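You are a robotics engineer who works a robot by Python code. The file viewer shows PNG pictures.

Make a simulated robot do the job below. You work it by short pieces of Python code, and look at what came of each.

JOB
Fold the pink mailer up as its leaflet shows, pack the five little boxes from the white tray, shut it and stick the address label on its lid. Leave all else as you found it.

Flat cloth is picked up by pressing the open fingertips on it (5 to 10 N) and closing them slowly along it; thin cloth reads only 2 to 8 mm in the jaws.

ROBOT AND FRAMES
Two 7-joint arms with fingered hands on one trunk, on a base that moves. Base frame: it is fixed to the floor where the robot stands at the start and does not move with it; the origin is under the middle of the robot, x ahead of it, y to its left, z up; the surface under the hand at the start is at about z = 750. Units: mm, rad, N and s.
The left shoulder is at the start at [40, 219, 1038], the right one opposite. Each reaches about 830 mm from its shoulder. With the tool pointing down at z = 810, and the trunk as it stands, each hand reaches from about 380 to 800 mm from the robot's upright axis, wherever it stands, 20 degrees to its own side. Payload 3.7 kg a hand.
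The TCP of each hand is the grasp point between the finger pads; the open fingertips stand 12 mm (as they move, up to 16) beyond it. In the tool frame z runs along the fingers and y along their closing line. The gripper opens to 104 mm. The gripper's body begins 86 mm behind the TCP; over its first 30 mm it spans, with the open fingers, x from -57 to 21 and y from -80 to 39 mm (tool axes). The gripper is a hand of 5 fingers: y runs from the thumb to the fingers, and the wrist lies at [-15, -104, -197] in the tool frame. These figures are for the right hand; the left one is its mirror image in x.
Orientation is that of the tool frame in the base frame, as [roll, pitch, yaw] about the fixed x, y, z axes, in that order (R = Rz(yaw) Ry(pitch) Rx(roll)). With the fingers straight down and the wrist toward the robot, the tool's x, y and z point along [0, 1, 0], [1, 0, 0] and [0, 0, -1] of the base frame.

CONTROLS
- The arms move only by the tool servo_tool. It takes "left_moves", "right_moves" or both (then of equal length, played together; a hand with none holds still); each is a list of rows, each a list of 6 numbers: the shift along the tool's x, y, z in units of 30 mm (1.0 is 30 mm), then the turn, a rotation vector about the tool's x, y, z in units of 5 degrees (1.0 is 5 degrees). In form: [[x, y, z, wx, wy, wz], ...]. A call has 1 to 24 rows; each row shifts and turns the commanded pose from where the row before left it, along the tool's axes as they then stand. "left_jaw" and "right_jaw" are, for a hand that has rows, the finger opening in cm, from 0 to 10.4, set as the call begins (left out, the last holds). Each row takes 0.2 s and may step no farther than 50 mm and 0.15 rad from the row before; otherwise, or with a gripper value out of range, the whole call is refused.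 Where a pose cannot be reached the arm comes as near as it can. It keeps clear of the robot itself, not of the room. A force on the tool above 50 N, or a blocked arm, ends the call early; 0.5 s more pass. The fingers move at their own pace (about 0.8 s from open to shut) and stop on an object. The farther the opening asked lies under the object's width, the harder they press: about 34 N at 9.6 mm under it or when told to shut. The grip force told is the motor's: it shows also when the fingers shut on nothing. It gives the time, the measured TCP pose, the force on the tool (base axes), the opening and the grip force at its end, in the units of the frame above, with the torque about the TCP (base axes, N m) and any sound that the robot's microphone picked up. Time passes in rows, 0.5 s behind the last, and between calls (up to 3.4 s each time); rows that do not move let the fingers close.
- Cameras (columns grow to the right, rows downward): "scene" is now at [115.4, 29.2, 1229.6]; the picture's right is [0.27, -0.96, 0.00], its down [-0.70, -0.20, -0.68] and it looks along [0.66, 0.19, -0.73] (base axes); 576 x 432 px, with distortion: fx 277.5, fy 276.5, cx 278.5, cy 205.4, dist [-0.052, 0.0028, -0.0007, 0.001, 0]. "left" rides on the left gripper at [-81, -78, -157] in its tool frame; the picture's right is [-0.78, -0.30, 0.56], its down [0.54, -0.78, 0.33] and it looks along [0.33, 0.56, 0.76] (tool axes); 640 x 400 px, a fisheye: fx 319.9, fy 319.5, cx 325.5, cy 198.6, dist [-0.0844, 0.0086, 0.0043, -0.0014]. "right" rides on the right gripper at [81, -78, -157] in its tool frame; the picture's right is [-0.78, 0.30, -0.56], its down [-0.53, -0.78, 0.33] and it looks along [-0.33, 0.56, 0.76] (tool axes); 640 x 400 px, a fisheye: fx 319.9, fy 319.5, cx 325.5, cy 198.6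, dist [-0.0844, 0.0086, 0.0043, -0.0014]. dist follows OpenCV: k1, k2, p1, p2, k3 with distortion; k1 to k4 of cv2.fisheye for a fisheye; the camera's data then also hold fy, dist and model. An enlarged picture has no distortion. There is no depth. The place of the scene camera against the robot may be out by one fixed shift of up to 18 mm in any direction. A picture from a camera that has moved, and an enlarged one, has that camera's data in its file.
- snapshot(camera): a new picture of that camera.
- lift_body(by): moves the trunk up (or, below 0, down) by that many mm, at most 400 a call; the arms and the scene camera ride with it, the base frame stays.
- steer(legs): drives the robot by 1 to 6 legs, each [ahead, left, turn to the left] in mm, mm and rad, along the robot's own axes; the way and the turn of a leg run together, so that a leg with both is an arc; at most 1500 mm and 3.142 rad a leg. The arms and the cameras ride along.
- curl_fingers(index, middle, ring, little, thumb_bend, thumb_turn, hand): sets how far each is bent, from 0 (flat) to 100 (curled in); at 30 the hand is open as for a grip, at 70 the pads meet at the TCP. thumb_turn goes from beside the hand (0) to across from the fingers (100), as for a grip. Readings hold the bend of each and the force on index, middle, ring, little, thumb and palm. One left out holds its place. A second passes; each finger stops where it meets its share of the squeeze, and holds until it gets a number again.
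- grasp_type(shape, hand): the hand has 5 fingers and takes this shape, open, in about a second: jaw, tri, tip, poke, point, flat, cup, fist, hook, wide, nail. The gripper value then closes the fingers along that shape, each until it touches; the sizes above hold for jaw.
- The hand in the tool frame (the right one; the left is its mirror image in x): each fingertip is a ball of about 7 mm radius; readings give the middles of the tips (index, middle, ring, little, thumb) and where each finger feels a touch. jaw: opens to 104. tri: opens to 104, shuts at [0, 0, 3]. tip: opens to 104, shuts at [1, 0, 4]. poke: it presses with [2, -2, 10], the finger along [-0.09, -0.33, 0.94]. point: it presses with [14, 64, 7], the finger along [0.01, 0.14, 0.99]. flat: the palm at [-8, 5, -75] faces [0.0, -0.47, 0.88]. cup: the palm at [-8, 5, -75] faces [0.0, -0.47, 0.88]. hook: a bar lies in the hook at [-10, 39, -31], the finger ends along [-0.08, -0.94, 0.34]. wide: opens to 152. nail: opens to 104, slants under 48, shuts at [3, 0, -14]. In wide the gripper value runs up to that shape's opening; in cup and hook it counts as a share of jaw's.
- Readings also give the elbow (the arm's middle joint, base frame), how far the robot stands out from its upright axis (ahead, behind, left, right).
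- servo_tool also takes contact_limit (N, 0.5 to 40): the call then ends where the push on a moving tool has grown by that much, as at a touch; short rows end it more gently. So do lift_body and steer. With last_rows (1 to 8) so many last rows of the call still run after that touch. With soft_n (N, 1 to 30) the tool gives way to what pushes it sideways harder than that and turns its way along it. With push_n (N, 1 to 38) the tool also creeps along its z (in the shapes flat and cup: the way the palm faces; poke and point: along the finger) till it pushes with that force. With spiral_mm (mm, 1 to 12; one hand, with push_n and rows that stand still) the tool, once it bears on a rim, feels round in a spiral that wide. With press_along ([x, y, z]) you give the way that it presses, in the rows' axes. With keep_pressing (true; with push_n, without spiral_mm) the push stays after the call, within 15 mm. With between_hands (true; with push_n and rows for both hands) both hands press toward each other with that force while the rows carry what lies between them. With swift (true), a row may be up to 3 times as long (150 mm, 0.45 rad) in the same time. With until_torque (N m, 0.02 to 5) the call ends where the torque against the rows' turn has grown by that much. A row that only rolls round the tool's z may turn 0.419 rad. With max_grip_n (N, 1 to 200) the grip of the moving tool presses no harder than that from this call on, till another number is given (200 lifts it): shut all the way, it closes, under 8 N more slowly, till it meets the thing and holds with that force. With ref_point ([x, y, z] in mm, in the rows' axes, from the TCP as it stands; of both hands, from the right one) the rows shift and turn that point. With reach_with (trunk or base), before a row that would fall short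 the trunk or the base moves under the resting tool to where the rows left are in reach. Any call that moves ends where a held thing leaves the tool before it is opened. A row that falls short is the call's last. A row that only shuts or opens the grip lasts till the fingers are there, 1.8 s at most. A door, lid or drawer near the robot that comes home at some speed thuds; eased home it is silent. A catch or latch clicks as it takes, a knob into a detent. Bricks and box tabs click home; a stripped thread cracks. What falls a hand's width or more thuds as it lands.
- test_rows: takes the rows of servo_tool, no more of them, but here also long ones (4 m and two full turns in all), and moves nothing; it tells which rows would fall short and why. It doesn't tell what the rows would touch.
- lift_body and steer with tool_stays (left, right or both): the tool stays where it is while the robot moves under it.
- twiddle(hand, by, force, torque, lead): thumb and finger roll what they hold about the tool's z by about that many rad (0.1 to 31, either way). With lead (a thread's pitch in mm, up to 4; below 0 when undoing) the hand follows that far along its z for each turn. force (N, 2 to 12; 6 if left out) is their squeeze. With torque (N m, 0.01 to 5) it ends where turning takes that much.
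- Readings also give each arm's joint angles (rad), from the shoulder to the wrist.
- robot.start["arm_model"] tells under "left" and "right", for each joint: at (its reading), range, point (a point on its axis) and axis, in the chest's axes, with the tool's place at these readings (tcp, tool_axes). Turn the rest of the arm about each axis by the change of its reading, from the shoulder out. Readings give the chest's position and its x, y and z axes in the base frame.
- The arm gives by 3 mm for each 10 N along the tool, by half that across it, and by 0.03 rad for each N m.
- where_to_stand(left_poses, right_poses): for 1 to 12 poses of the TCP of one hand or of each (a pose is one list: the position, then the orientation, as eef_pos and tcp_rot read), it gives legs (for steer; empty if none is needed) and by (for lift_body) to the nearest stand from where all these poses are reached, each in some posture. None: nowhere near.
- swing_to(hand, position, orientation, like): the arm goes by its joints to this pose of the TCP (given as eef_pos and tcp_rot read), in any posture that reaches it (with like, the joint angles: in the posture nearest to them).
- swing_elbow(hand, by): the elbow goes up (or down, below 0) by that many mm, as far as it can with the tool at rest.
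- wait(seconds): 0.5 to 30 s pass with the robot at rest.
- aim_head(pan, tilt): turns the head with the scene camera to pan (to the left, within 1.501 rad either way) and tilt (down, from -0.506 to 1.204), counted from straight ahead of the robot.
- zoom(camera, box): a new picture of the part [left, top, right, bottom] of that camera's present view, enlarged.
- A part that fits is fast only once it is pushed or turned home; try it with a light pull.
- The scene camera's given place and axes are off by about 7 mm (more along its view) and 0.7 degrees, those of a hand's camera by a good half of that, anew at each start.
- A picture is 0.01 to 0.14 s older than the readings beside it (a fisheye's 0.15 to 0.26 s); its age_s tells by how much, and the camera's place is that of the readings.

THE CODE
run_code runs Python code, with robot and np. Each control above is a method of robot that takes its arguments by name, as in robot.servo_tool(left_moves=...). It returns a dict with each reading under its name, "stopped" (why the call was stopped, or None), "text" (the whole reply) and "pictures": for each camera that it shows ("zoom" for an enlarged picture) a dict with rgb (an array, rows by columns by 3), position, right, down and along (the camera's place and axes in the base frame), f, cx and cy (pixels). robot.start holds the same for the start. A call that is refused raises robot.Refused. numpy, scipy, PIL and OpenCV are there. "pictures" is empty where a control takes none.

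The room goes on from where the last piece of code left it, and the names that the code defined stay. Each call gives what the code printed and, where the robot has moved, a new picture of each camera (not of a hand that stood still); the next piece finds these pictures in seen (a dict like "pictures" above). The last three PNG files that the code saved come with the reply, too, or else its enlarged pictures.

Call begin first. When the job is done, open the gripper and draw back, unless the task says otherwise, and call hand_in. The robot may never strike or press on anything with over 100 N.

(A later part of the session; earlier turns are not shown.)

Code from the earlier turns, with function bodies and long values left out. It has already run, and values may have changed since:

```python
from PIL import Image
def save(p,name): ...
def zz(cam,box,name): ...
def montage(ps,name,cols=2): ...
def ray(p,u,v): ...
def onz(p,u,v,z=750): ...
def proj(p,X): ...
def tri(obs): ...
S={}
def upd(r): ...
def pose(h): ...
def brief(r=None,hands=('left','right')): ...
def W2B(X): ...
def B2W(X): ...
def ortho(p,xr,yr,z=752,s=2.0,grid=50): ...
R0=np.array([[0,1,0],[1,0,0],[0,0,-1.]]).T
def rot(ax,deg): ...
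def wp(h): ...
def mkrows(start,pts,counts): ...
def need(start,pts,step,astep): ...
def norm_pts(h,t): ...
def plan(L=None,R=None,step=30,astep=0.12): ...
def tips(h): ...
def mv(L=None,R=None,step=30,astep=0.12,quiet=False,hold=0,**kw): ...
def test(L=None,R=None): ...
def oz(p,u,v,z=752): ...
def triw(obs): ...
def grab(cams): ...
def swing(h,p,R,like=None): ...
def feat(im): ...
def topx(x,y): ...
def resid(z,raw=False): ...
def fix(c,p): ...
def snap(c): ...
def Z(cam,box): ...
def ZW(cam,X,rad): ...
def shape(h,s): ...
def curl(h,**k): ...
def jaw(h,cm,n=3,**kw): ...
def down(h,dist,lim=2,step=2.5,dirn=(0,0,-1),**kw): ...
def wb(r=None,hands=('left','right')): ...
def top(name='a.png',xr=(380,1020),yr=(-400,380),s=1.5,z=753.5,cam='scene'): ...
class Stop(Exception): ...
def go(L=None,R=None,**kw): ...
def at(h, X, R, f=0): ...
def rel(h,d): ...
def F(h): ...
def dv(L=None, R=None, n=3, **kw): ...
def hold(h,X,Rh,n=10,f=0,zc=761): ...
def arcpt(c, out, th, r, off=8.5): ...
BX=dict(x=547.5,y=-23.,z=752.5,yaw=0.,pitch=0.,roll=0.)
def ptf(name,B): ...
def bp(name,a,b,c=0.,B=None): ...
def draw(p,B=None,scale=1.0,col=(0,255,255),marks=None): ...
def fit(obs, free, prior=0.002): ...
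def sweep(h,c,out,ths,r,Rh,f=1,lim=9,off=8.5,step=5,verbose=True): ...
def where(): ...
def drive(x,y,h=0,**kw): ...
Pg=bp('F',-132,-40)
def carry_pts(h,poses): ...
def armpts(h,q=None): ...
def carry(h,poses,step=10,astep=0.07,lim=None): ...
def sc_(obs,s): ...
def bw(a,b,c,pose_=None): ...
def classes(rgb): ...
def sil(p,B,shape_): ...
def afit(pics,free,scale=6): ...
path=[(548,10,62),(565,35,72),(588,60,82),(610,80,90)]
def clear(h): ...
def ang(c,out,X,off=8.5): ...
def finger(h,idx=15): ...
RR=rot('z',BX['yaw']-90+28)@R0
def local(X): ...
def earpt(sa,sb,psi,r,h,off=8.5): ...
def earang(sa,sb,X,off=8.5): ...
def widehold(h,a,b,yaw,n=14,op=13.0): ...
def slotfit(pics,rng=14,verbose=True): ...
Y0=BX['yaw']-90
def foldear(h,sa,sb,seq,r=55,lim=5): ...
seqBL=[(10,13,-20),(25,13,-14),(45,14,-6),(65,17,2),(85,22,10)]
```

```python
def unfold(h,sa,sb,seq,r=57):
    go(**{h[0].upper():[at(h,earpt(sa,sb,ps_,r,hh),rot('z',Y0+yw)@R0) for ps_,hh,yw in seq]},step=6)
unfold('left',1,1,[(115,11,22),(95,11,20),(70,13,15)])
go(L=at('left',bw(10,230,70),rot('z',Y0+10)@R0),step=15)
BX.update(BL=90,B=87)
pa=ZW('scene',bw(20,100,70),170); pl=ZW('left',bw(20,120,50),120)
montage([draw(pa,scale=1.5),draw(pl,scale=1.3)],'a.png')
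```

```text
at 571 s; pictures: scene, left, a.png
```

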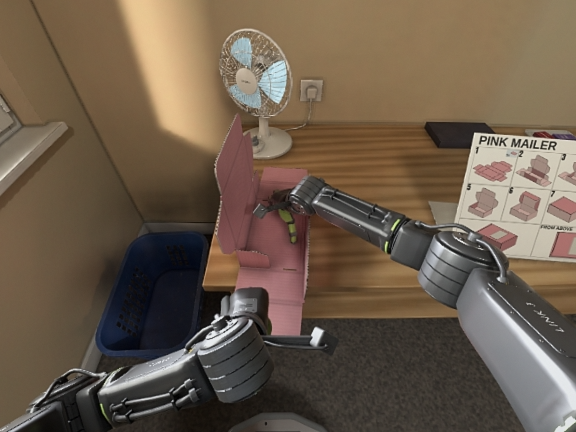

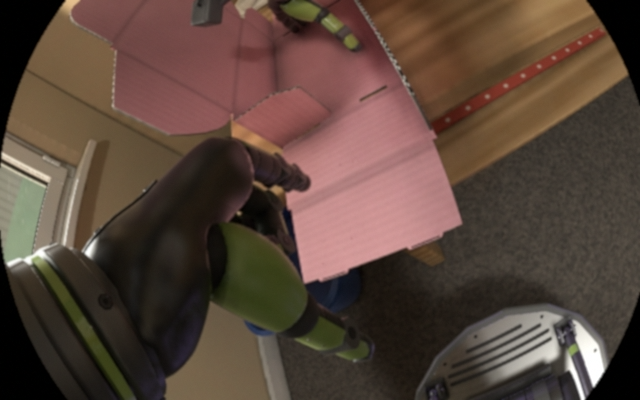

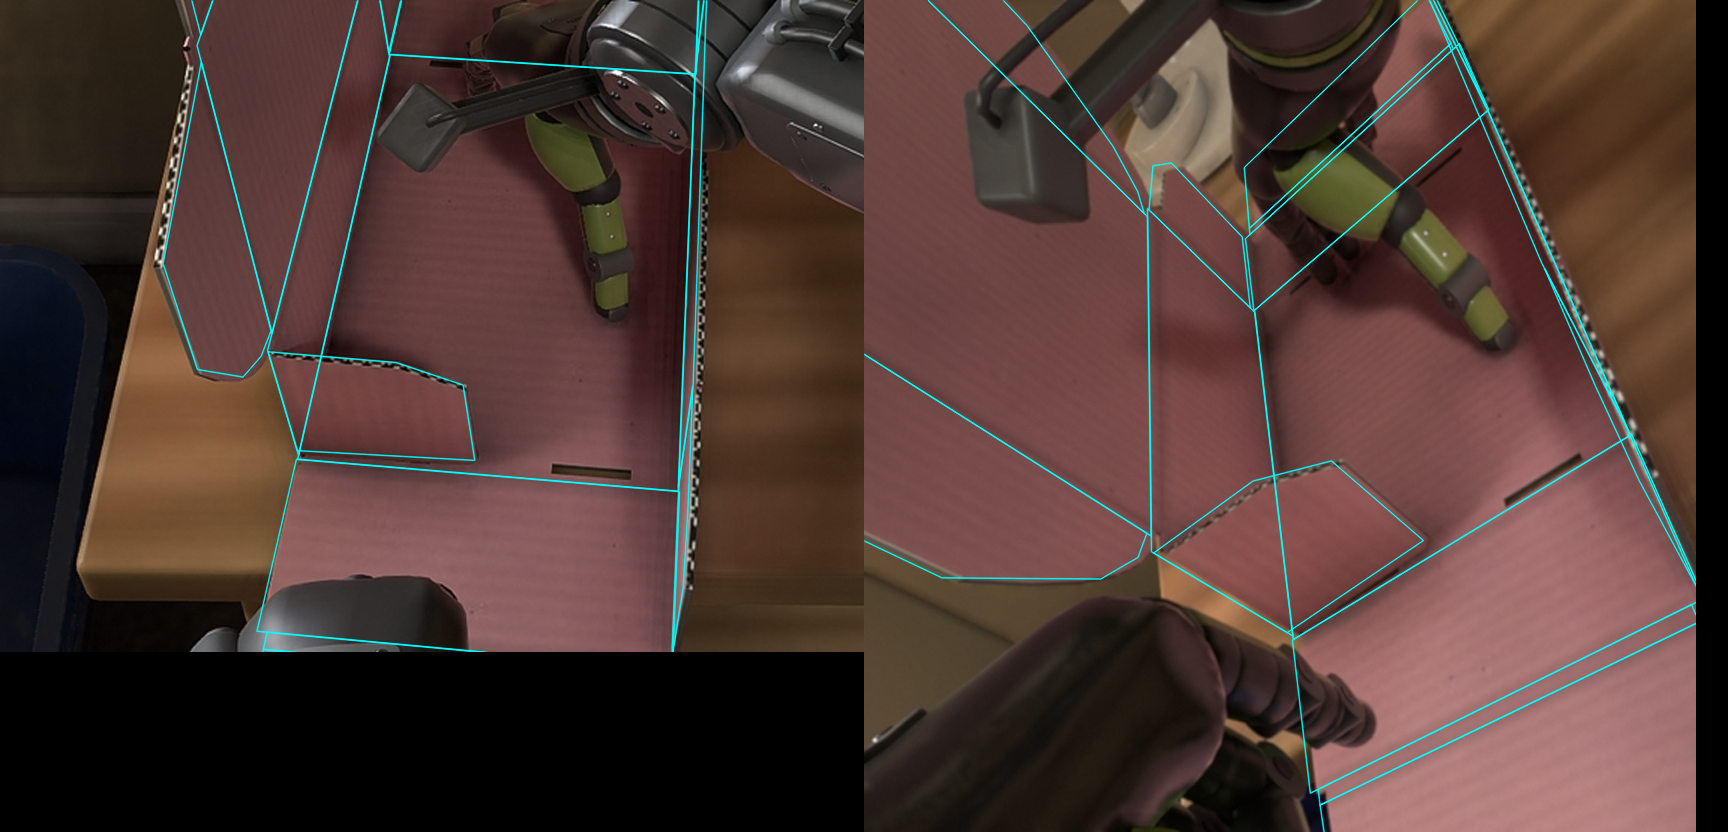

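```python
BX.update(BL=90,B=87.5,lid=0,F=87)
go(L=[at('left',bw(-60,250,90),rot('z',Y0+20)@R0),at('left',bw(-110,215,70),rot('z',Y0+25)@R0),at('left',earpt(-1,1,-15,60,13),rot('z',Y0+25)@R0)],step=15)
foldear('left',-1,1,[(10,13,25),(28,14,22),(45,15,18),(65,19,14),(85,23,12)],r=58)
BX.update(FL=85)
a1=draw(snap('left'),scale=1.3)
foldear('left',-1,1,[(100,22,12),(112,18,14),(124,14,16),(134,11,17)],r=56)
BX.update(FL=133)
a2=draw(snap('left'),scale=1.3)
unfold('left',-1,1,[(115,11,15),(95,11,13),(70,13,12)])
go(L=at('left',bw(-20,230,70),rot('z',Y0+10)@R0),step=15)
BX.update(FL=90)
pa=ZW('scene',bw(0,100,70),170); pl=ZW('left',bw(0,120,50),120)
montage([a1,a2,draw(pa,scale=1.4),draw(pl,scale=1.0)],'a.png')
```

```text
10 (9.1, 57.8, 11.1) [ 0.4 -0.6  1.1] [0.8, 0.0, 0.1, 0.0, 0.0, 0.0]
28 (26.9, 59.9, 15.8) [ 0.1 -0.9  0.4] [0.9, 0.0, 0.0, 0.0, 0.1, 0.0]
45 (37.2, 67.4, 11.1) [-0.9 -0.2  0.1] [0.8, 0.0, 0.0, 0.1, 0.0, 0.1]
65 (65.0, 56.9, 19.8) [-0.3 -0.7 -0.7] [0.9, 0.0, 0.0, 0.1, 0.1, 0.0]
85 (87.4, 58.9, 22.9) [-0.4  0.3 -0.2] [0.7, 0.0, 0.0, 0.0, 0.0, 0.1]
100 (99.6, 56.2, 20.8) [-0.1  0.  -0.3] [0.6, 0.0, 0.0, 0.0, 0.0, 0.0]
112 (112.7, 58.1, 18.2) [-0.4 -0.5 -0.1] [0.7, 0.0, 0.1, 0.0, 0.0, 0.0]
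124 (123.2, 57.7, 15.5) [0.2 1.6 0.2] [0.9, 0.1, 0.1, 0.1, 0.0, 0.1]
134 (135.6, 54.3, 10.6) [-0.9  1.6  0. ] [1.1, 0.1, 0.0, 0.0, 0.0, 0.0]
at 594 s; pictures: scene, left, a.png
```

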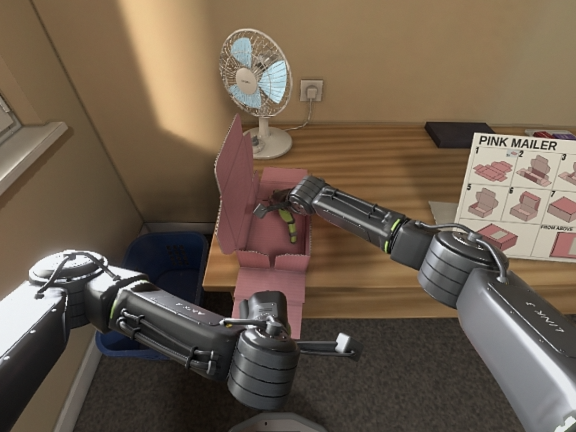

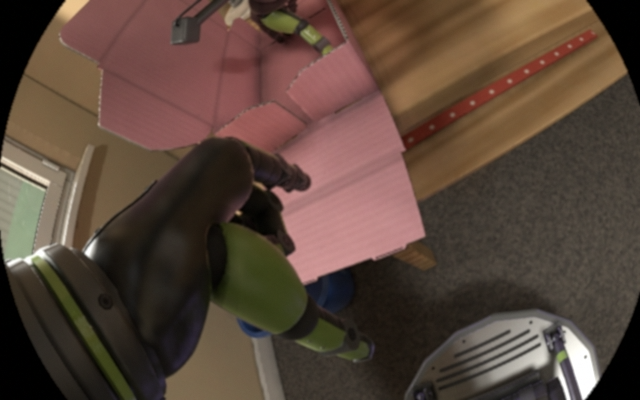

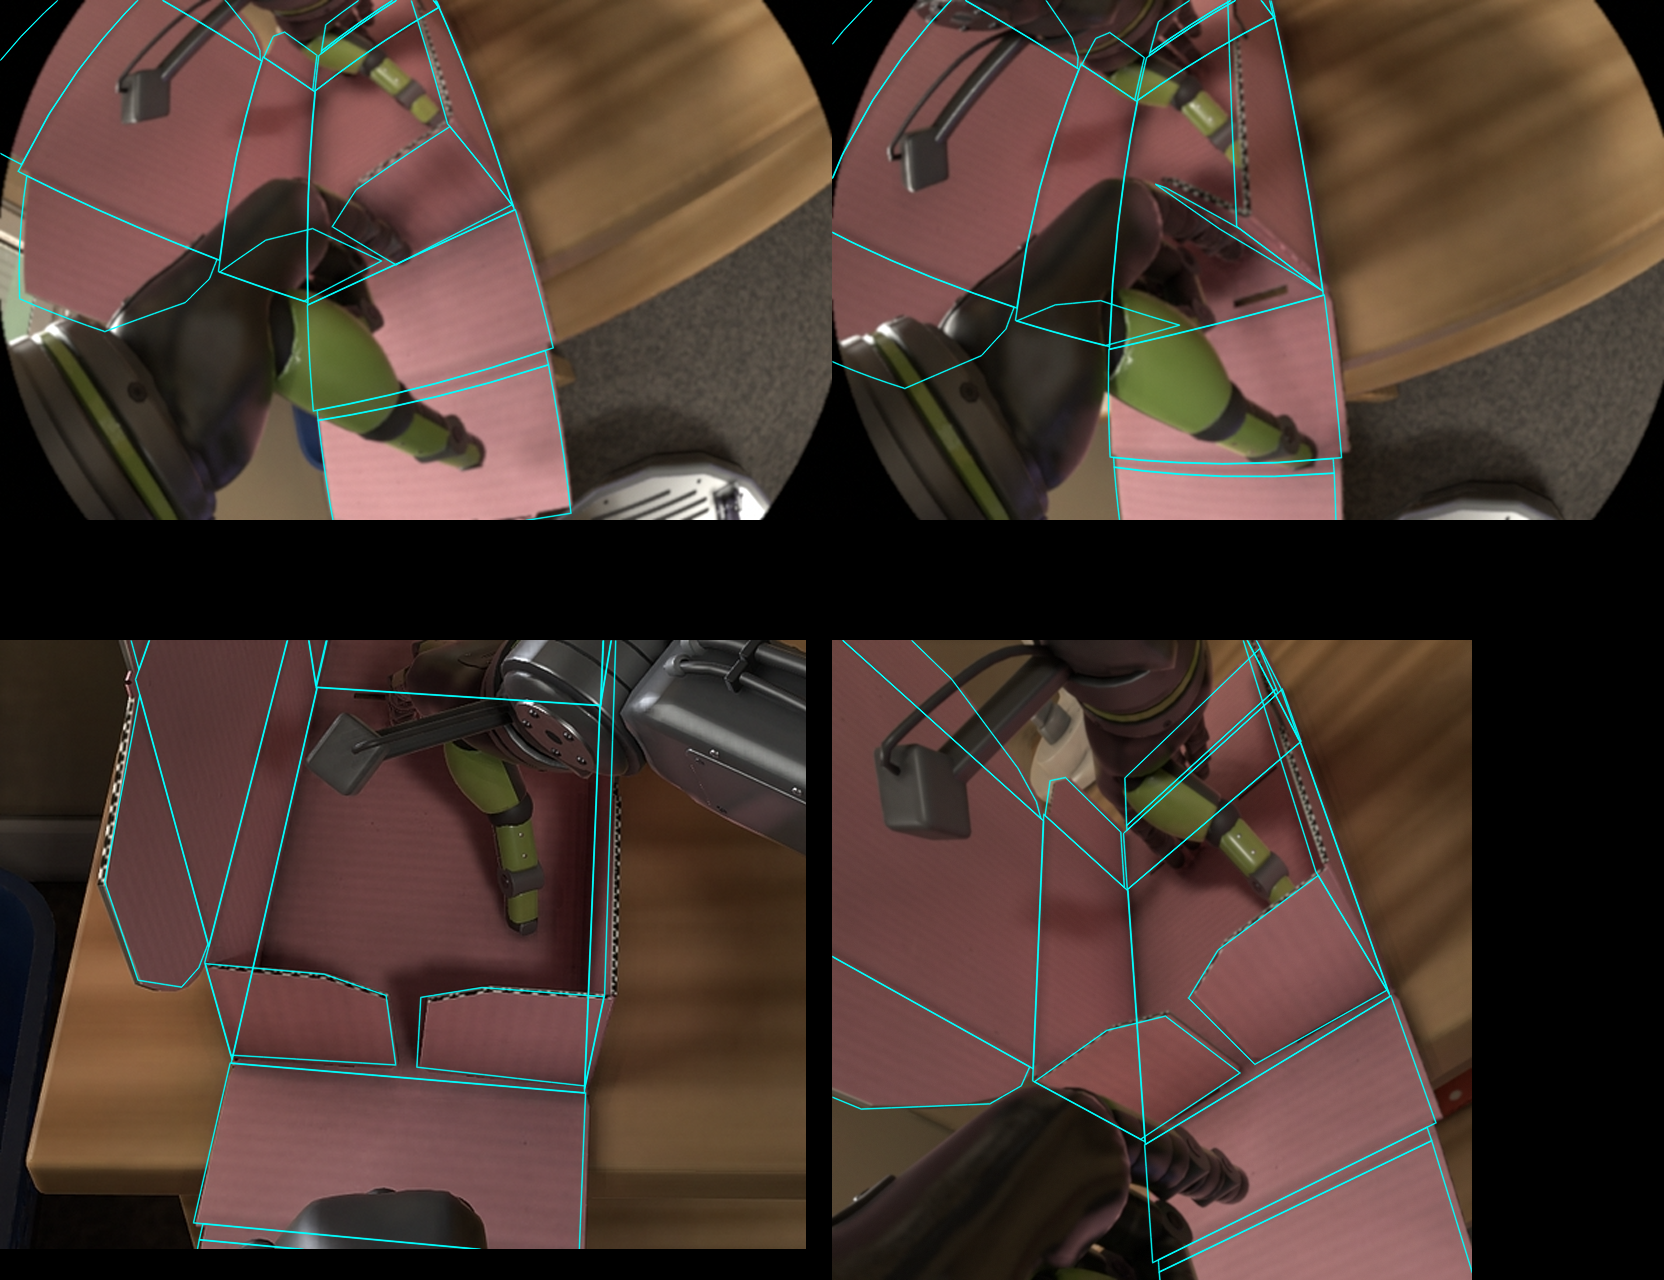

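```python
BX.update(F=86)
go(L=rel('left',[-10,40,60]),step=20)
go(L=((380,400,860),rot('z',-30)@R0),step=25)
go(R=rel('right',[0,0,125]),step=20)
RR=rot('z',BX['yaw'])@R0
go(R=(bw(-110,0,140),rot('z',60)@R0),step=20)
shape('right','tri'); upd(robot.wait(seconds=1.5)); jaw('right',4.0,n=5); print(S['right_fingertips'])
slotfit([ZW('scene',bw(0,0,0),170)])
Pg=bw(-81,10,44)
go(R=(Pg+[0,0,90],RR),step=20); go(R=(Pg,RR),step=12)
print(local(tips('right')))
path=[(590,78,65),(586,70,45),(582,62,25),(578,56,5),(575,50,-15),(575,50,-33),(575,50,-50)]
test(R=carry_pts('right',path))
save({'rgb':draw(ZW('scene',bw(0,0,60),220),scale=1.5)},'a.png')
```

```text
> left hand out of reach, approached as far as the arm can: row 2 (row 2: joint 4 at its end (1 is at the shoulder); short by 11.0 mm and 0.017 rad)
L [305.1 160.1 878.9] z [ 0.  0. -1.] y [ 1.   -0.01  0.  ] F [ 0.8  0.4 -0.1] w 99.3 ff [0.1, 0.1, 0.0, 0.0, 0.0, 0.1]
R [626.7  67.4 754.1] z [ 0.02  0.01 -1.  ] y [0.93 0.38 0.02] F [-1.4  0.1 12. ] w 130.2 ff [0.0, 9.7, 0.0, 0.0, 3.4, 0.0]
Traceback (most recent call last):
  File "code69", line 4, in <module>
    go(L=((380,400,860),rot('z',-30)@R0),step=25)
    ~~^^^^^^^^^^^^^^^^^^^^^^^^^^^^^^^^^^^^^^^^^^^
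  File "code23", line 10, in go
    wb(r); raise Stop('reach')
           ^^^^^^^^^^^^^^^^^^^
Stop: reach
at 596 s; pictures: scene, left
```

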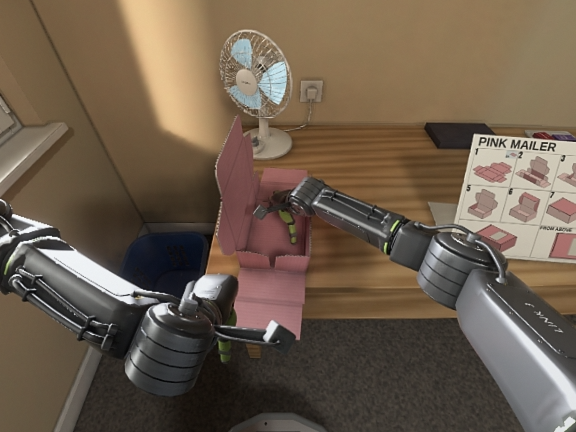

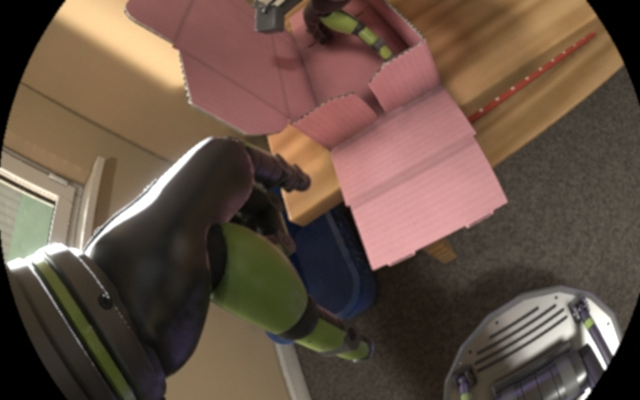

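```python
go(L=[((315,165,815),R0),((325,300,810),rot('z',-10)@R0),((420,470,850),rot('z',-30)@R0)],step=25); print(clear('left'))
go(R=rel('right',[0,0,125]),step=20)
RR=rot('z',BX['yaw'])@R0
go(R=(bw(-110,0,140),rot('z',60)@R0),step=20)
shape('right','tri'); upd(robot.wait(seconds=1.5)); jaw('right',4.0,n=5); print(S['right_fingertips'])
slotfit([ZW('scene',bw(0,0,0),170)])
Pg=bw(-81,10,44)
go(R=(Pg+[0,0,90],RR),step=20); go(R=(Pg,RR),step=12)
print(local(tips('right')))
path=[(590,78,65),(586,70,45),(582,62,25),(578,56,5),(575,50,-15),(575,50,-33),(575,50,-50)]
test(R=carry_pts('right',path))
save({'rgb':draw(ZW('scene',bw(0,0,60),220),scale=1.5)},'a.png')
```

```text
{'leaf': 812, 'fan': 475, 'sill': 158, 'elbow': [75.0, 617.0, 1155.0]}
[[8.5, 26.0, 3.2], [-8.7, 27.2, 4.3], [-25.7, -6.8, -56.1], [-36.4, -7.9, -61.3], [0.4, -28.4, 3.3]]
slots 2 [593.9  83.7  84.4] res 0.2
[[ -53.073   16.954   39.976]
 [ -52.02    -0.257   38.893]
 [ -86.127  -16.906   99.33 ]
 [ -87.315  -27.591  104.541]
 [-107.54     9.318   39.916]]
every row is in reach
right fingertips at the last pose, as now bent (base frame): [[440.0, 860.0, 793.0], [428.0, 848.0, 793.0], [392.0, 859.0, 852.0], [384.0, 851.0, 859.0], [394.0, 892.0, 794.0]]
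at 614 s; pictures: scene, right, left, a.png
```

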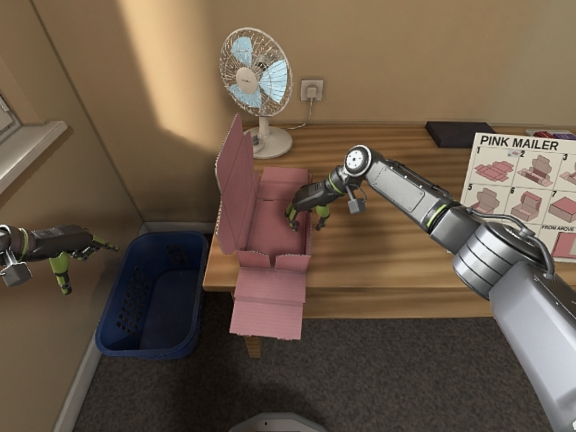

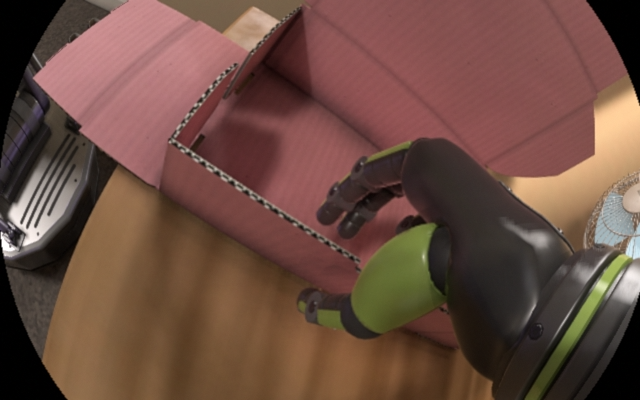

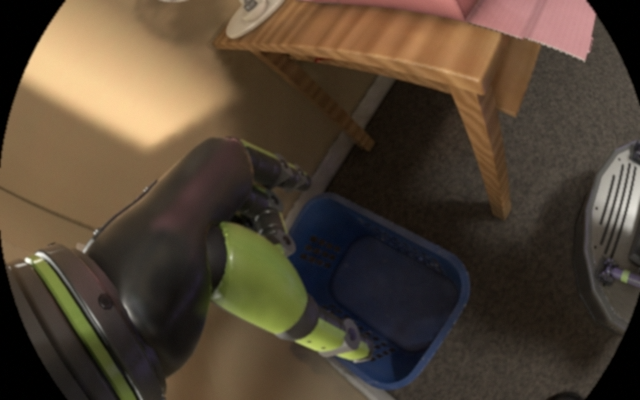

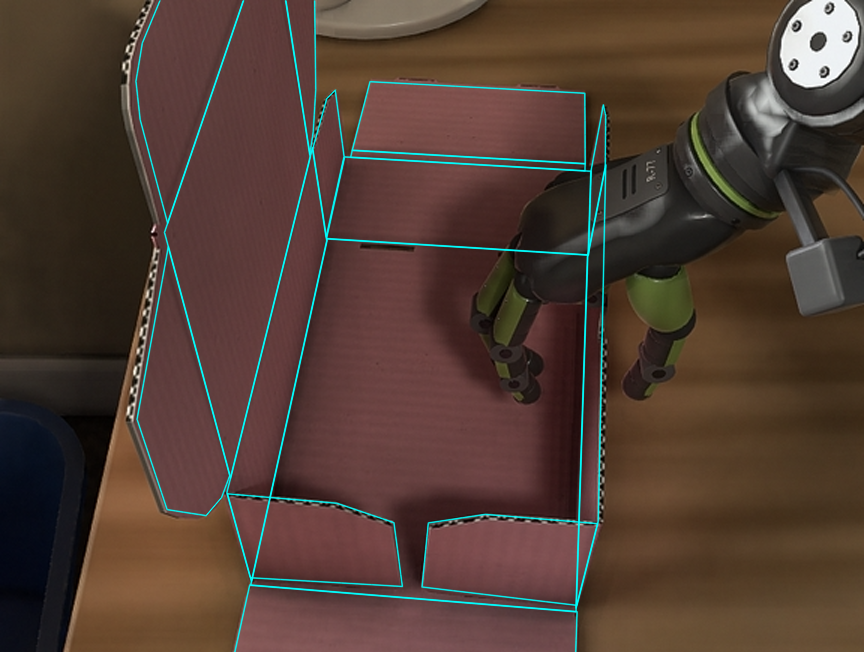

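```python
r=jaw('right',0,n=6,max_grip_n=12); wb(r,('right',))
dv(R=[0,0,1.5])
def carry(h,poses,step=8,astep=0.04):
    pts=carry_pts(h,poses); z=wp(h)[0][2]+0.5
    for pt,ps_ in zip(pts,poses):
        go(**{h[0].upper():(pt[0]*[1,1,0]+[0,0,z],pt[1])},step=step,astep=astep); BX.update(x=ps_[0],y=ps_[1],yaw=ps_[2]); c=clear(h); print(ps_,np.round(F(h),1),c)
        if min(c['leaf'],c['fan'],c['sill'])<35: raise Stop('near')
carry('right',path[:4])
pa=ZW('scene',bw(0,0,80),340); afit([pa],['x','y','yaw'])
save({'rgb':draw(pa,scale=1.5)},'a.png')
```

```text
R [577.4   5.8 795.6] z [ 0. -0. -1.] y [ 0.11  0.99 -0.  ] F [ 0.2 -0.1 -0.4] w 0.0 ff [5.7, 5.1, 0.0, 0.0, 10.8, 0.1]
R [577.5   6.8 797.3] z [ 0.  0. -1.] y [0.11 0.99 0.  ] F [-0.7 -0.7 -0.1] w 0.1 ff [5.9, 5.2, 0.1, 0.0, 10.9, 0.0]
(590, 78, 65) [ 0.2 -0.2 -0.2] {'leaf': 209, 'fan': 281, 'sill': 780, 'elbow': [288.0, -276.0, 1025.0]}
(586, 70, 45) [-0.1  0.6  0.4] {'leaf': 234, 'fan': 304, 'sill': 775, 'elbow': [273.0, -292.0, 1016.0]}
(582, 62, 25) [-0.4  0.5  0.1] {'leaf': 256, 'fan': 323, 'sill': 727, 'elbow': [269.0, -276.0, 995.0]}
(578, 56, 5) [ 0.6  0.5 -0.5] {'leaf': 261, 'fan': 329, 'sill': 673, 'elbow': [275.0, -233.0, 974.0]}
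{'x': 578.8, 'y': 63.5, 'yaw': 10.3} cost 890
at 626 s; pictures: scene, right, a.png
```

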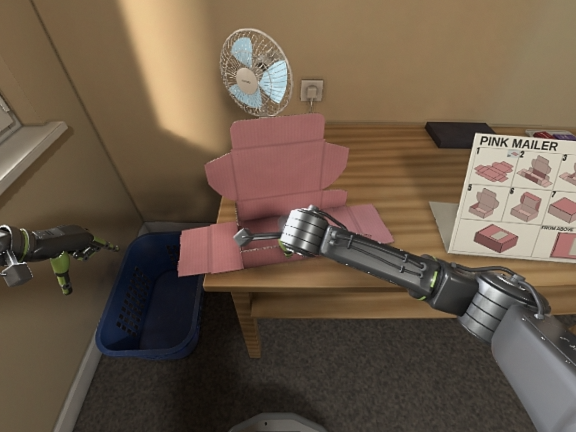

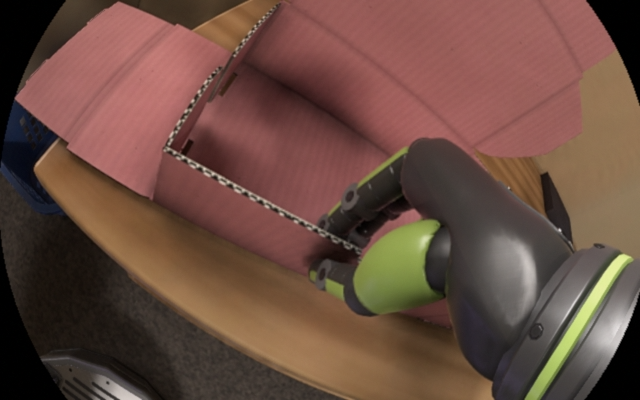

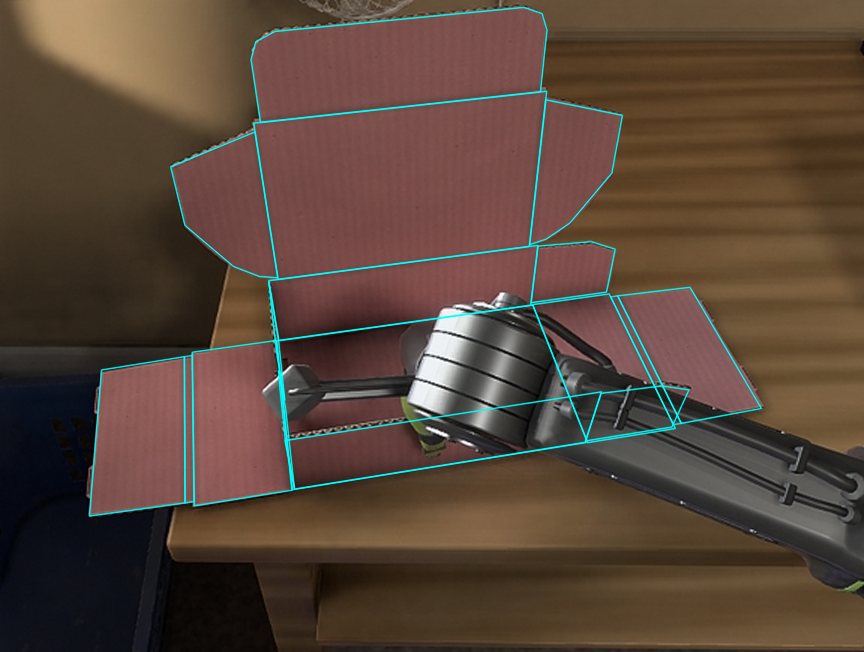

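```python
carry('right',[(577,58,-10),(576,54,-30),(575,50,-50)])
pa=ZW('scene',bw(0,0,80),340); afit([pa],['x','y','yaw'])
save({'rgb':draw(pa,scale=1.5)},'a.png')
```

```text
(577, 58, -10) [-1.   1.4  0.1] {'leaf': 280, 'fan': 330, 'sill': 625, 'elbow': [283.0, -175.0, 964.0]}
(576, 54, -30) [0.8 1.  1. ] {'leaf': 316, 'fan': 319, 'sill': 595, 'elbow': [289.0, -114.0, 968.0]}
(575, 50, -50) [0.  0.3 0.3] {'leaf': 359, 'fan': 282, 'sill': 579, 'elbow': [308.0, -56.0, 1019.0]}
{'x': 567.1, 'y': 46.8, 'yaw': -51.2} cost 1025
at 632 s; pictures: scene, right, a.png
```

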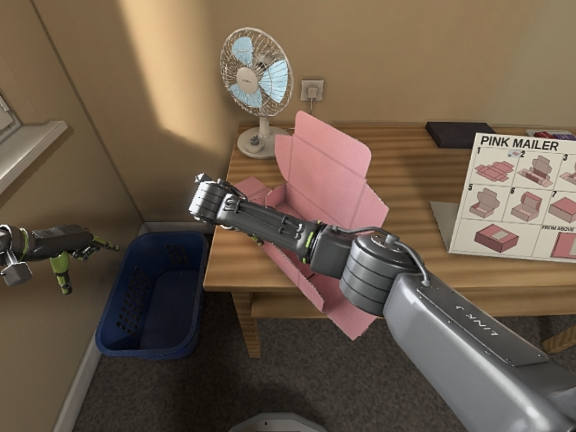

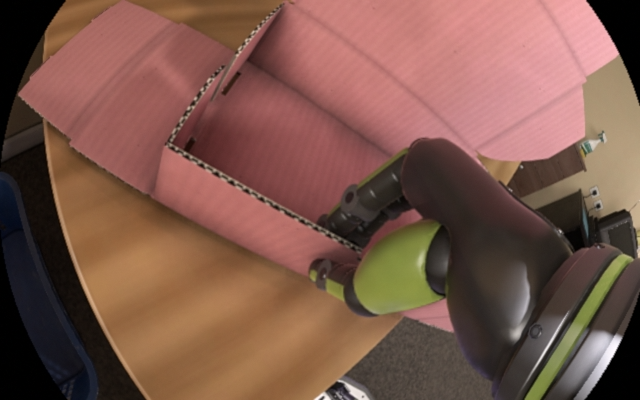

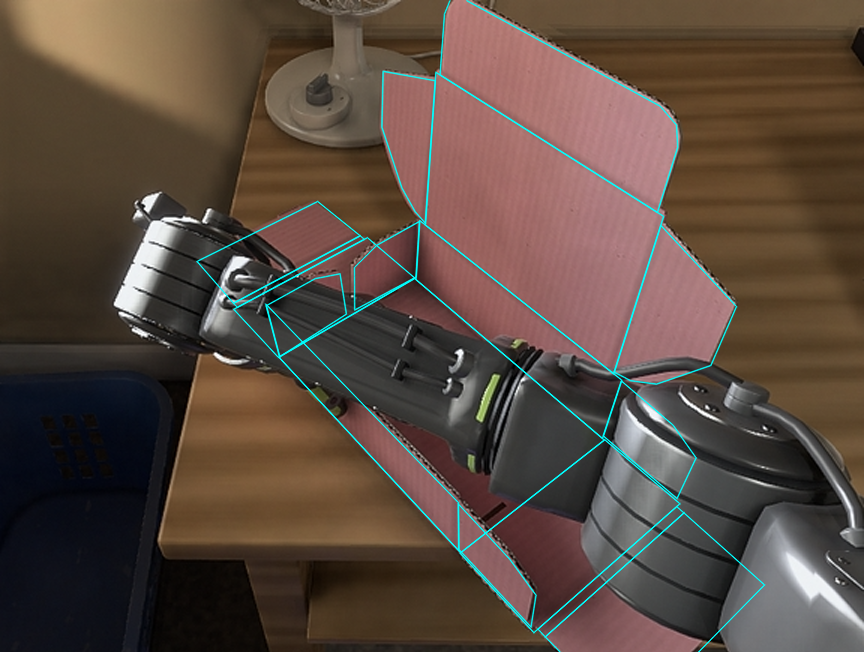

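```python
dv(R=[0,0,-1.5]); jaw('right',4.0,n=4)
go(R=rel('right',[0,0,85]),step=15)
go(R=[((400,60,885),rot('z',-20)@R0),((355,-60,870),rot('z',5)@R0),((350,-260,870),rot('z',45)@R0)],step=25); print(clear('right'))
shape('right','tip'); shape('left','wide'); jaw('left',13.0,n=8); print(S['left_fingertips'],S['right_fingertips'])
pa=ZW('scene',bw(0,0,80),320); slotfit([ZW('scene',bw(0,0,0),170)])
Image.fromarray(draw(pa,scale=2)).save('a.png')
```

```text
R [532.2 117.6 798.4] z [-0.01 -0.   -1.  ] y [ 0.56 -0.83 -0.  ] F [ 0.8 -0.2  0.1] w 0.0 ff [5.1, 7.2, 0.1, 0.0, 12.2, 0.0]
{'leaf': 178, 'fan': 571, 'sill': 913, 'elbow': [25.0, -456.0, 1150.0]}
[[-6.3, 71.1, -6.2], [11.4, 72.9, -4.2], [26.8, 73.2, -8.2], [43.0, 69.0, -29.3], [0.2, -72.6, -6.1]] [[0.9, 59.7, 2.4], [-8.6, -3.5, -47.3], [-25.3, -6.9, -54.7], [-36.0, -8.1, -61.9], [1.8, -59.3, 1.6]]
slots 2 [567.9  49.1 -52. ] res 0.1
at 646 s; pictures: scene, right, left, a.png
```

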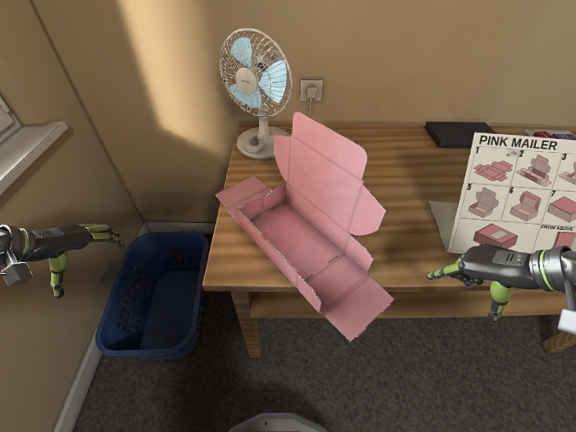

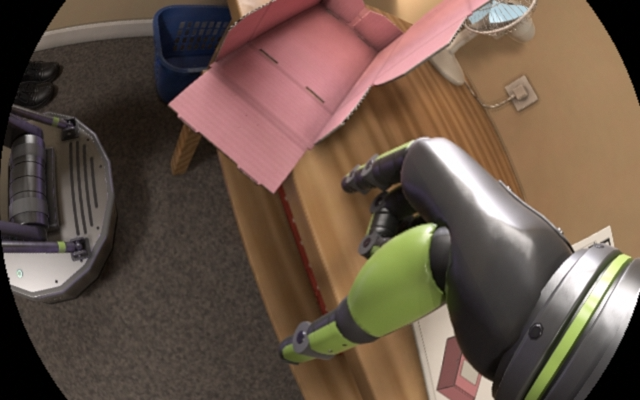

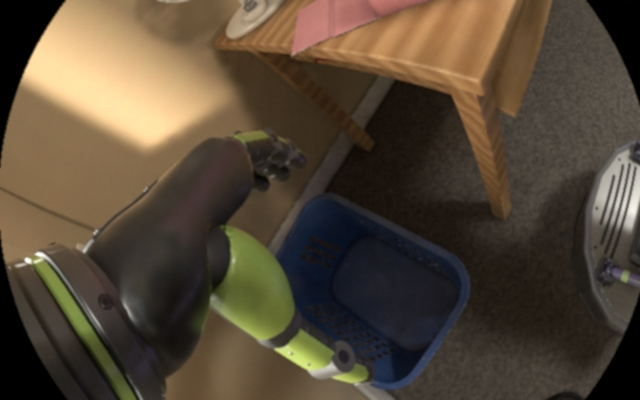

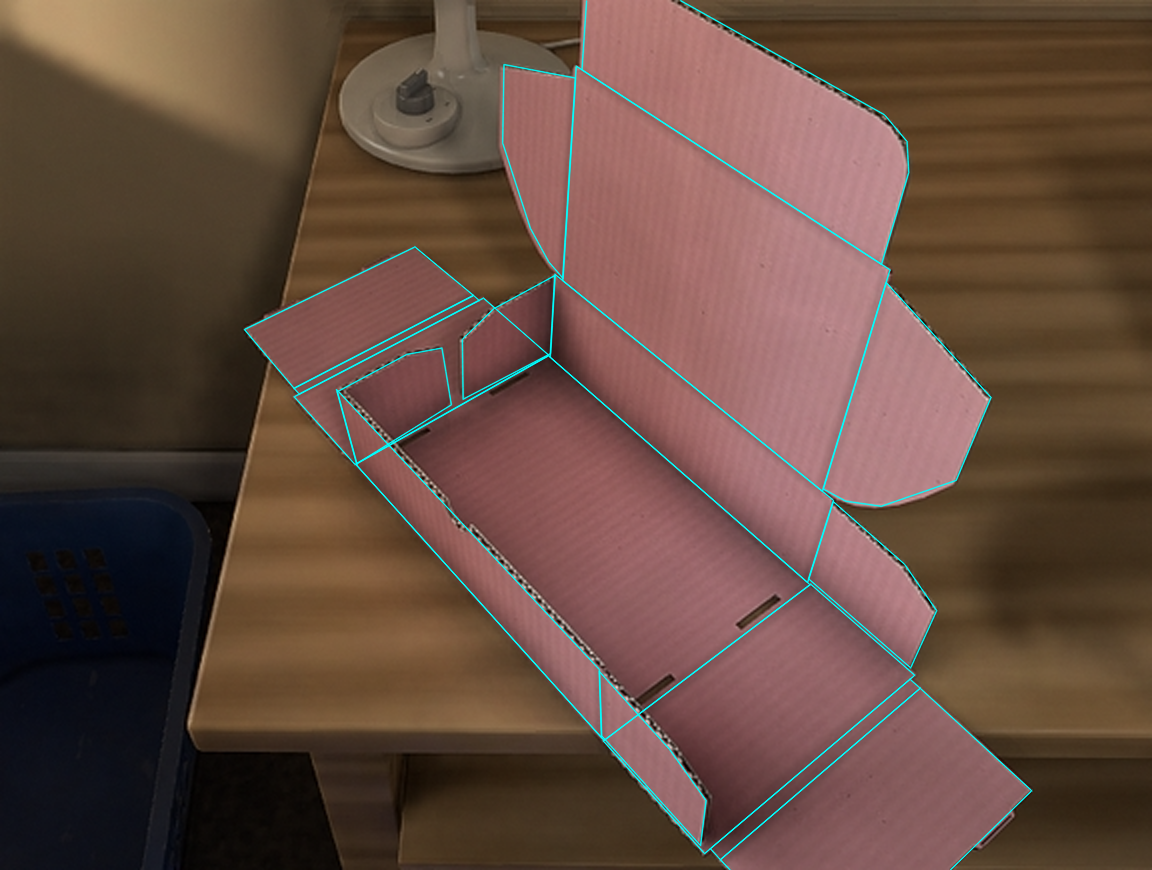

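```python
BX.update(F=87.5,B=87)
Y0=BX['yaw']+90
jaw('left',12.0,n=4)
go(L=[((450,330,900),rot('z',-15)@R0),(bw(-60,15,135),rot('z',Y0-28)@R0)],step=25)
widehold('left',-12,16,Y0-28)
print(local(tips('left')))
go(R=[at('right',bw(125,-230,70),rot('z',Y0+20)@R0),at('right',earpt(1,-1,-15,58,13),rot('z',Y0+18)@R0)],step=15); print(clear('right'))
foldear('right',1,-1,[(10,13,18),(28,14,12),(45,15,5),(65,19,-3),(85,23,-10)],r=57)
BX.update(BR=85)
a1=draw(snap('right'),scale=1.3)
foldear('right',1,-1,[(100,22,-15),(112,18,-19),(124,14,-22),(134,11,-24)],r=56)
BX.update(BR=133)
a2=draw(snap('right'),scale=1.3)
unfold('right',1,-1,[(115,11,-22),(95,11,-20),(70,13,-15)])
go(R=at('right',bw(10,-230,70),rot('z',Y0-10)@R0),step=15)
BX.update(BR=90)
pa=ZW('scene',bw(0,-100,70),170); pl=ZW('right',bw(0,-120,50),120)
montage([a1,a2,draw(pa,scale=1.4),draw(pl,scale=1.0)],'a.png')
```

```text
STOP: stopped in row 6 (left hand): the force on the tool changed by as much as was asked; the commanded pose now li
L [573.9  69.8 760.5] z [ 0.01  0.   -1.  ] y [0.98 0.18 0.01] F [-0.3  0.1  1.1] w 118.9 ff [0.0, 1.6, 0.0, 0.0, 0.0, 0.0]
L [574.2  68.7 756.9] z [ 0.02  0.01 -1.  ] y [0.98 0.18 0.03] F [-3.5 -0.  14.6] w 121.7 ff [0.1, 11.1, 0.0, 0.0, 3.1, 0.1]
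[[ 10.077  80.665   7.722]
 [-43.29  -42.548   5.775]]
[[ 24.223  72.543   7.974]
 [ 10.077  80.665   7.722]
 [ -4.399  89.648  11.088]
 [-19.66   94.272  30.949]
 [-43.29  -42.548   5.775]]
{'leaf': 117, 'fan': 451, 'sill': 914, 'elbow': [203.0, -406.0, 1125.0]}
10 (8.0, 59.9, 13.8) [ 0.1 -0.6  0.5] [0.7, 0.1, 0.0, 0.0, 0.0, 0.0]
28 (25.0, 60.3, 11.9) [ 0.1 -1.   0.4] [0.8, 0.0, 0.1, 0.1, 0.0, 0.1]
45 (42.0, 59.9, 13.8) [ 0.6 -0.7  0.4] [0.8, 0.1, 0.1, 0.0, 0.0, 0.1]
65 (65.4, 58.7, 20.1) [ 0.2 -0.8 -0.6] [0.8, 0.0, 0.1, 0.0, 0.0, 0.1]
85 (96.4, 53.2, 25.7) [-0.5 -0.3 -1.4] [0.6, 0.0, 0.0, 0.0, 0.1, 0.1]
100 (101.0, 59.7, 22.7) [-1.  -1.1  0.8] [0.6, 0.0, 0.1, 0.0, 0.0, 0.1]
112 (111.1, 55.2, 17.3) [-0.6  0.1  1. ] [0.7, 0.1, 0.0, 0.0, 0.0, 0.1]
124 (112.5, 57.5, 11.5) [-1.5 -0.5  0.5] [0.6, 0.1, 0.0, 0.1, 0.0, 0.1]
134 (134.6, 54.5, 9.8) [-1.2 -0.7  0.1] [1.0, 0.0, 0.1, 0.0, 0.1, 0.0]
at 682 s; pictures: scene, right, left, a.png
```

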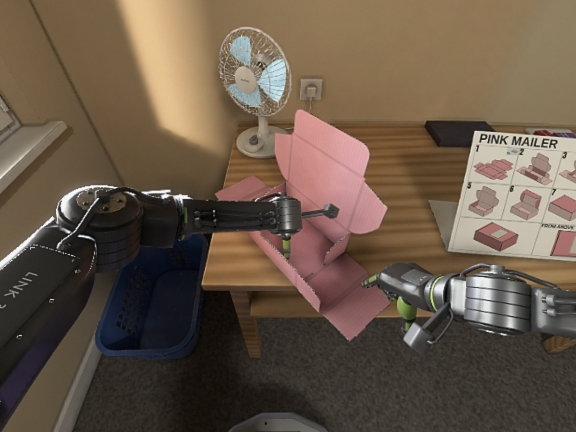

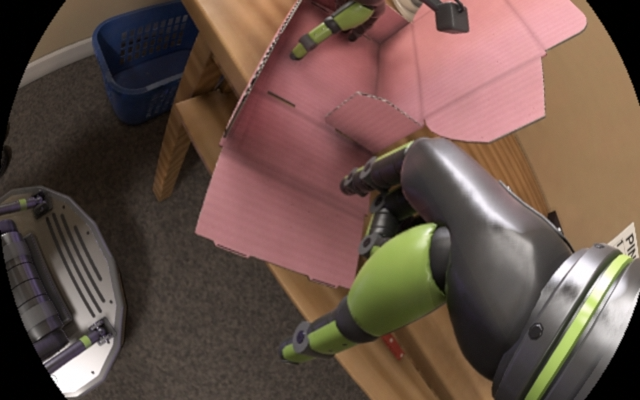

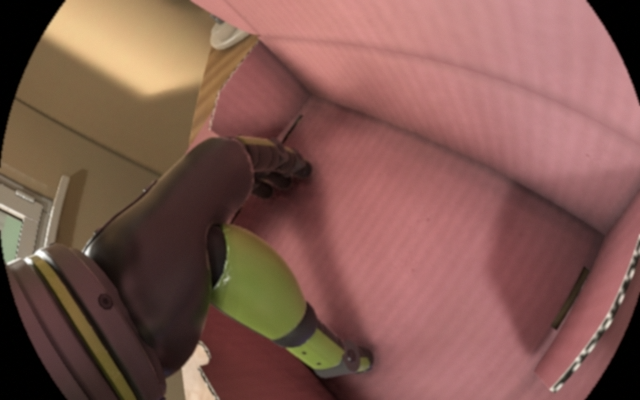

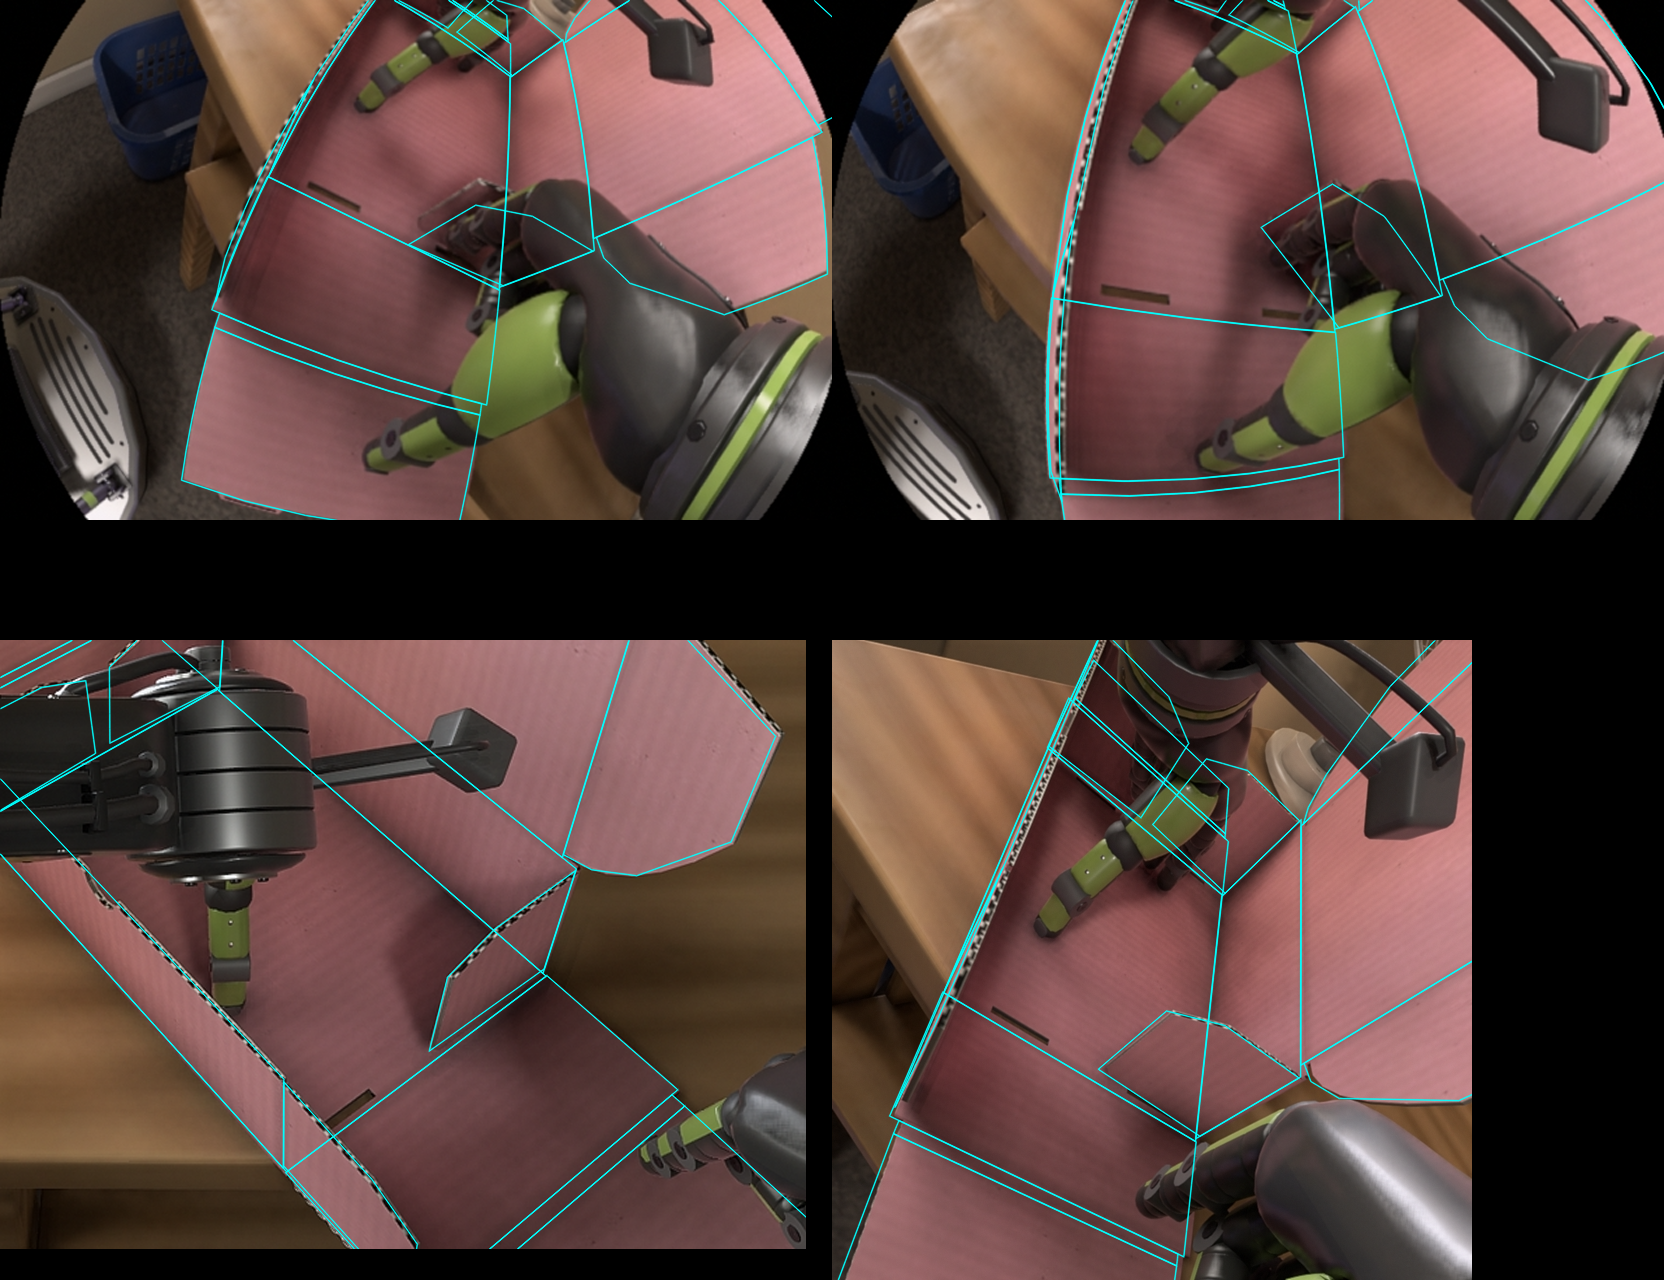

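```python
TIPF={'right':[0.,57.5,3.],'left':[0.,57.5,3.]}
def foldear(h,sa,sb,seq,r=55,lim=5):
    for ps_,hh,yw in seq:
        q=mv(**{h[0].upper():at(h,earpt(sa,sb,ps_,r,hh),rot('z',Y0+yw)@R0,TIPF[h])},step=5,contact_limit=lim,quiet=True)
        print(ps_,earang(sa,sb,tips(h)[0]),np.round(F(h),1),S[h+'_finger forces'],S[h+'_fingertips'][0])
        if 'out of reach' in q['text']: wb(q,(h,))
        if q['stopped']: raise Stop(q['stopped'])
def unfold(h,sa,sb,seq,r=57):
    go(**{h[0].upper():[at(h,earpt(sa,sb,ps_,r,hh),rot('z',Y0+yw)@R0,TIPF[h]) for ps_,hh,yw in seq]},step=6)
pp=[at('right',bw(-60,-250,80),rot('z',Y0-15)@R0),at('right',bw(-110,-220,60),rot('z',Y0-20)@R0),at('right',earpt(-1,-1,-15,60,13),rot('z',Y0-22)@R0)]
r=test(R=pp)
if 'every row' not in r['text']: raise Stop
go(R=pp,step=15)
foldear('right',-1,-1,[(10,13,-22),(28,14,-20),(45,15,-17),(65,19,-14),(85,23,-12)],r=58)
foldear('right',-1,-1,[(100,22,-12),(112,18,-14),(124,14,-16),(134,11,-17)],r=56)
BX.update(FR=133)
a2=draw(snap('right'),scale=1.3)
unfold('right',-1,-1,[(115,11,-15),(95,11,-13),(70,13,-12)])
go(R=at('right',bw(0,-240,70),rot('z',Y0-5)@R0),step=15)
BX.update(FR=90)
pa=ZW('scene',bw(0,-100,70),170); pl=ZW('right',bw(0,-120,50),120)
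montage([a2,draw(snap('left'),scale=1.3),draw(pa,scale=1.4),draw(pl,scale=1.0)],'a.png')
```

```text
right hand would fall short: row 1, 2 (row 1: joint 4 at its end (1 is at the shoulder); short by 38.0 mm and 0.035 rad; another posture of the arm reaches the last pose; with reach_with the robot looks for a place from which the rows are in reach)
right fingertips at the last pose, as now bent (base frame): [[263.0, 757.0, 765.0], [211.0, 723.0, 815.0], [215.0, 707.0, 823.0], [218.0, 697.0, 830.0], [157.0, 710.0, 765.0]]
Traceback (most recent call last):
  File "code75", line 13, in <module>
    if 'every row' not in r['text']: raise Stop
                                     ^^^^^^^^^^
Stop
at 684 s; pictures: scene
```

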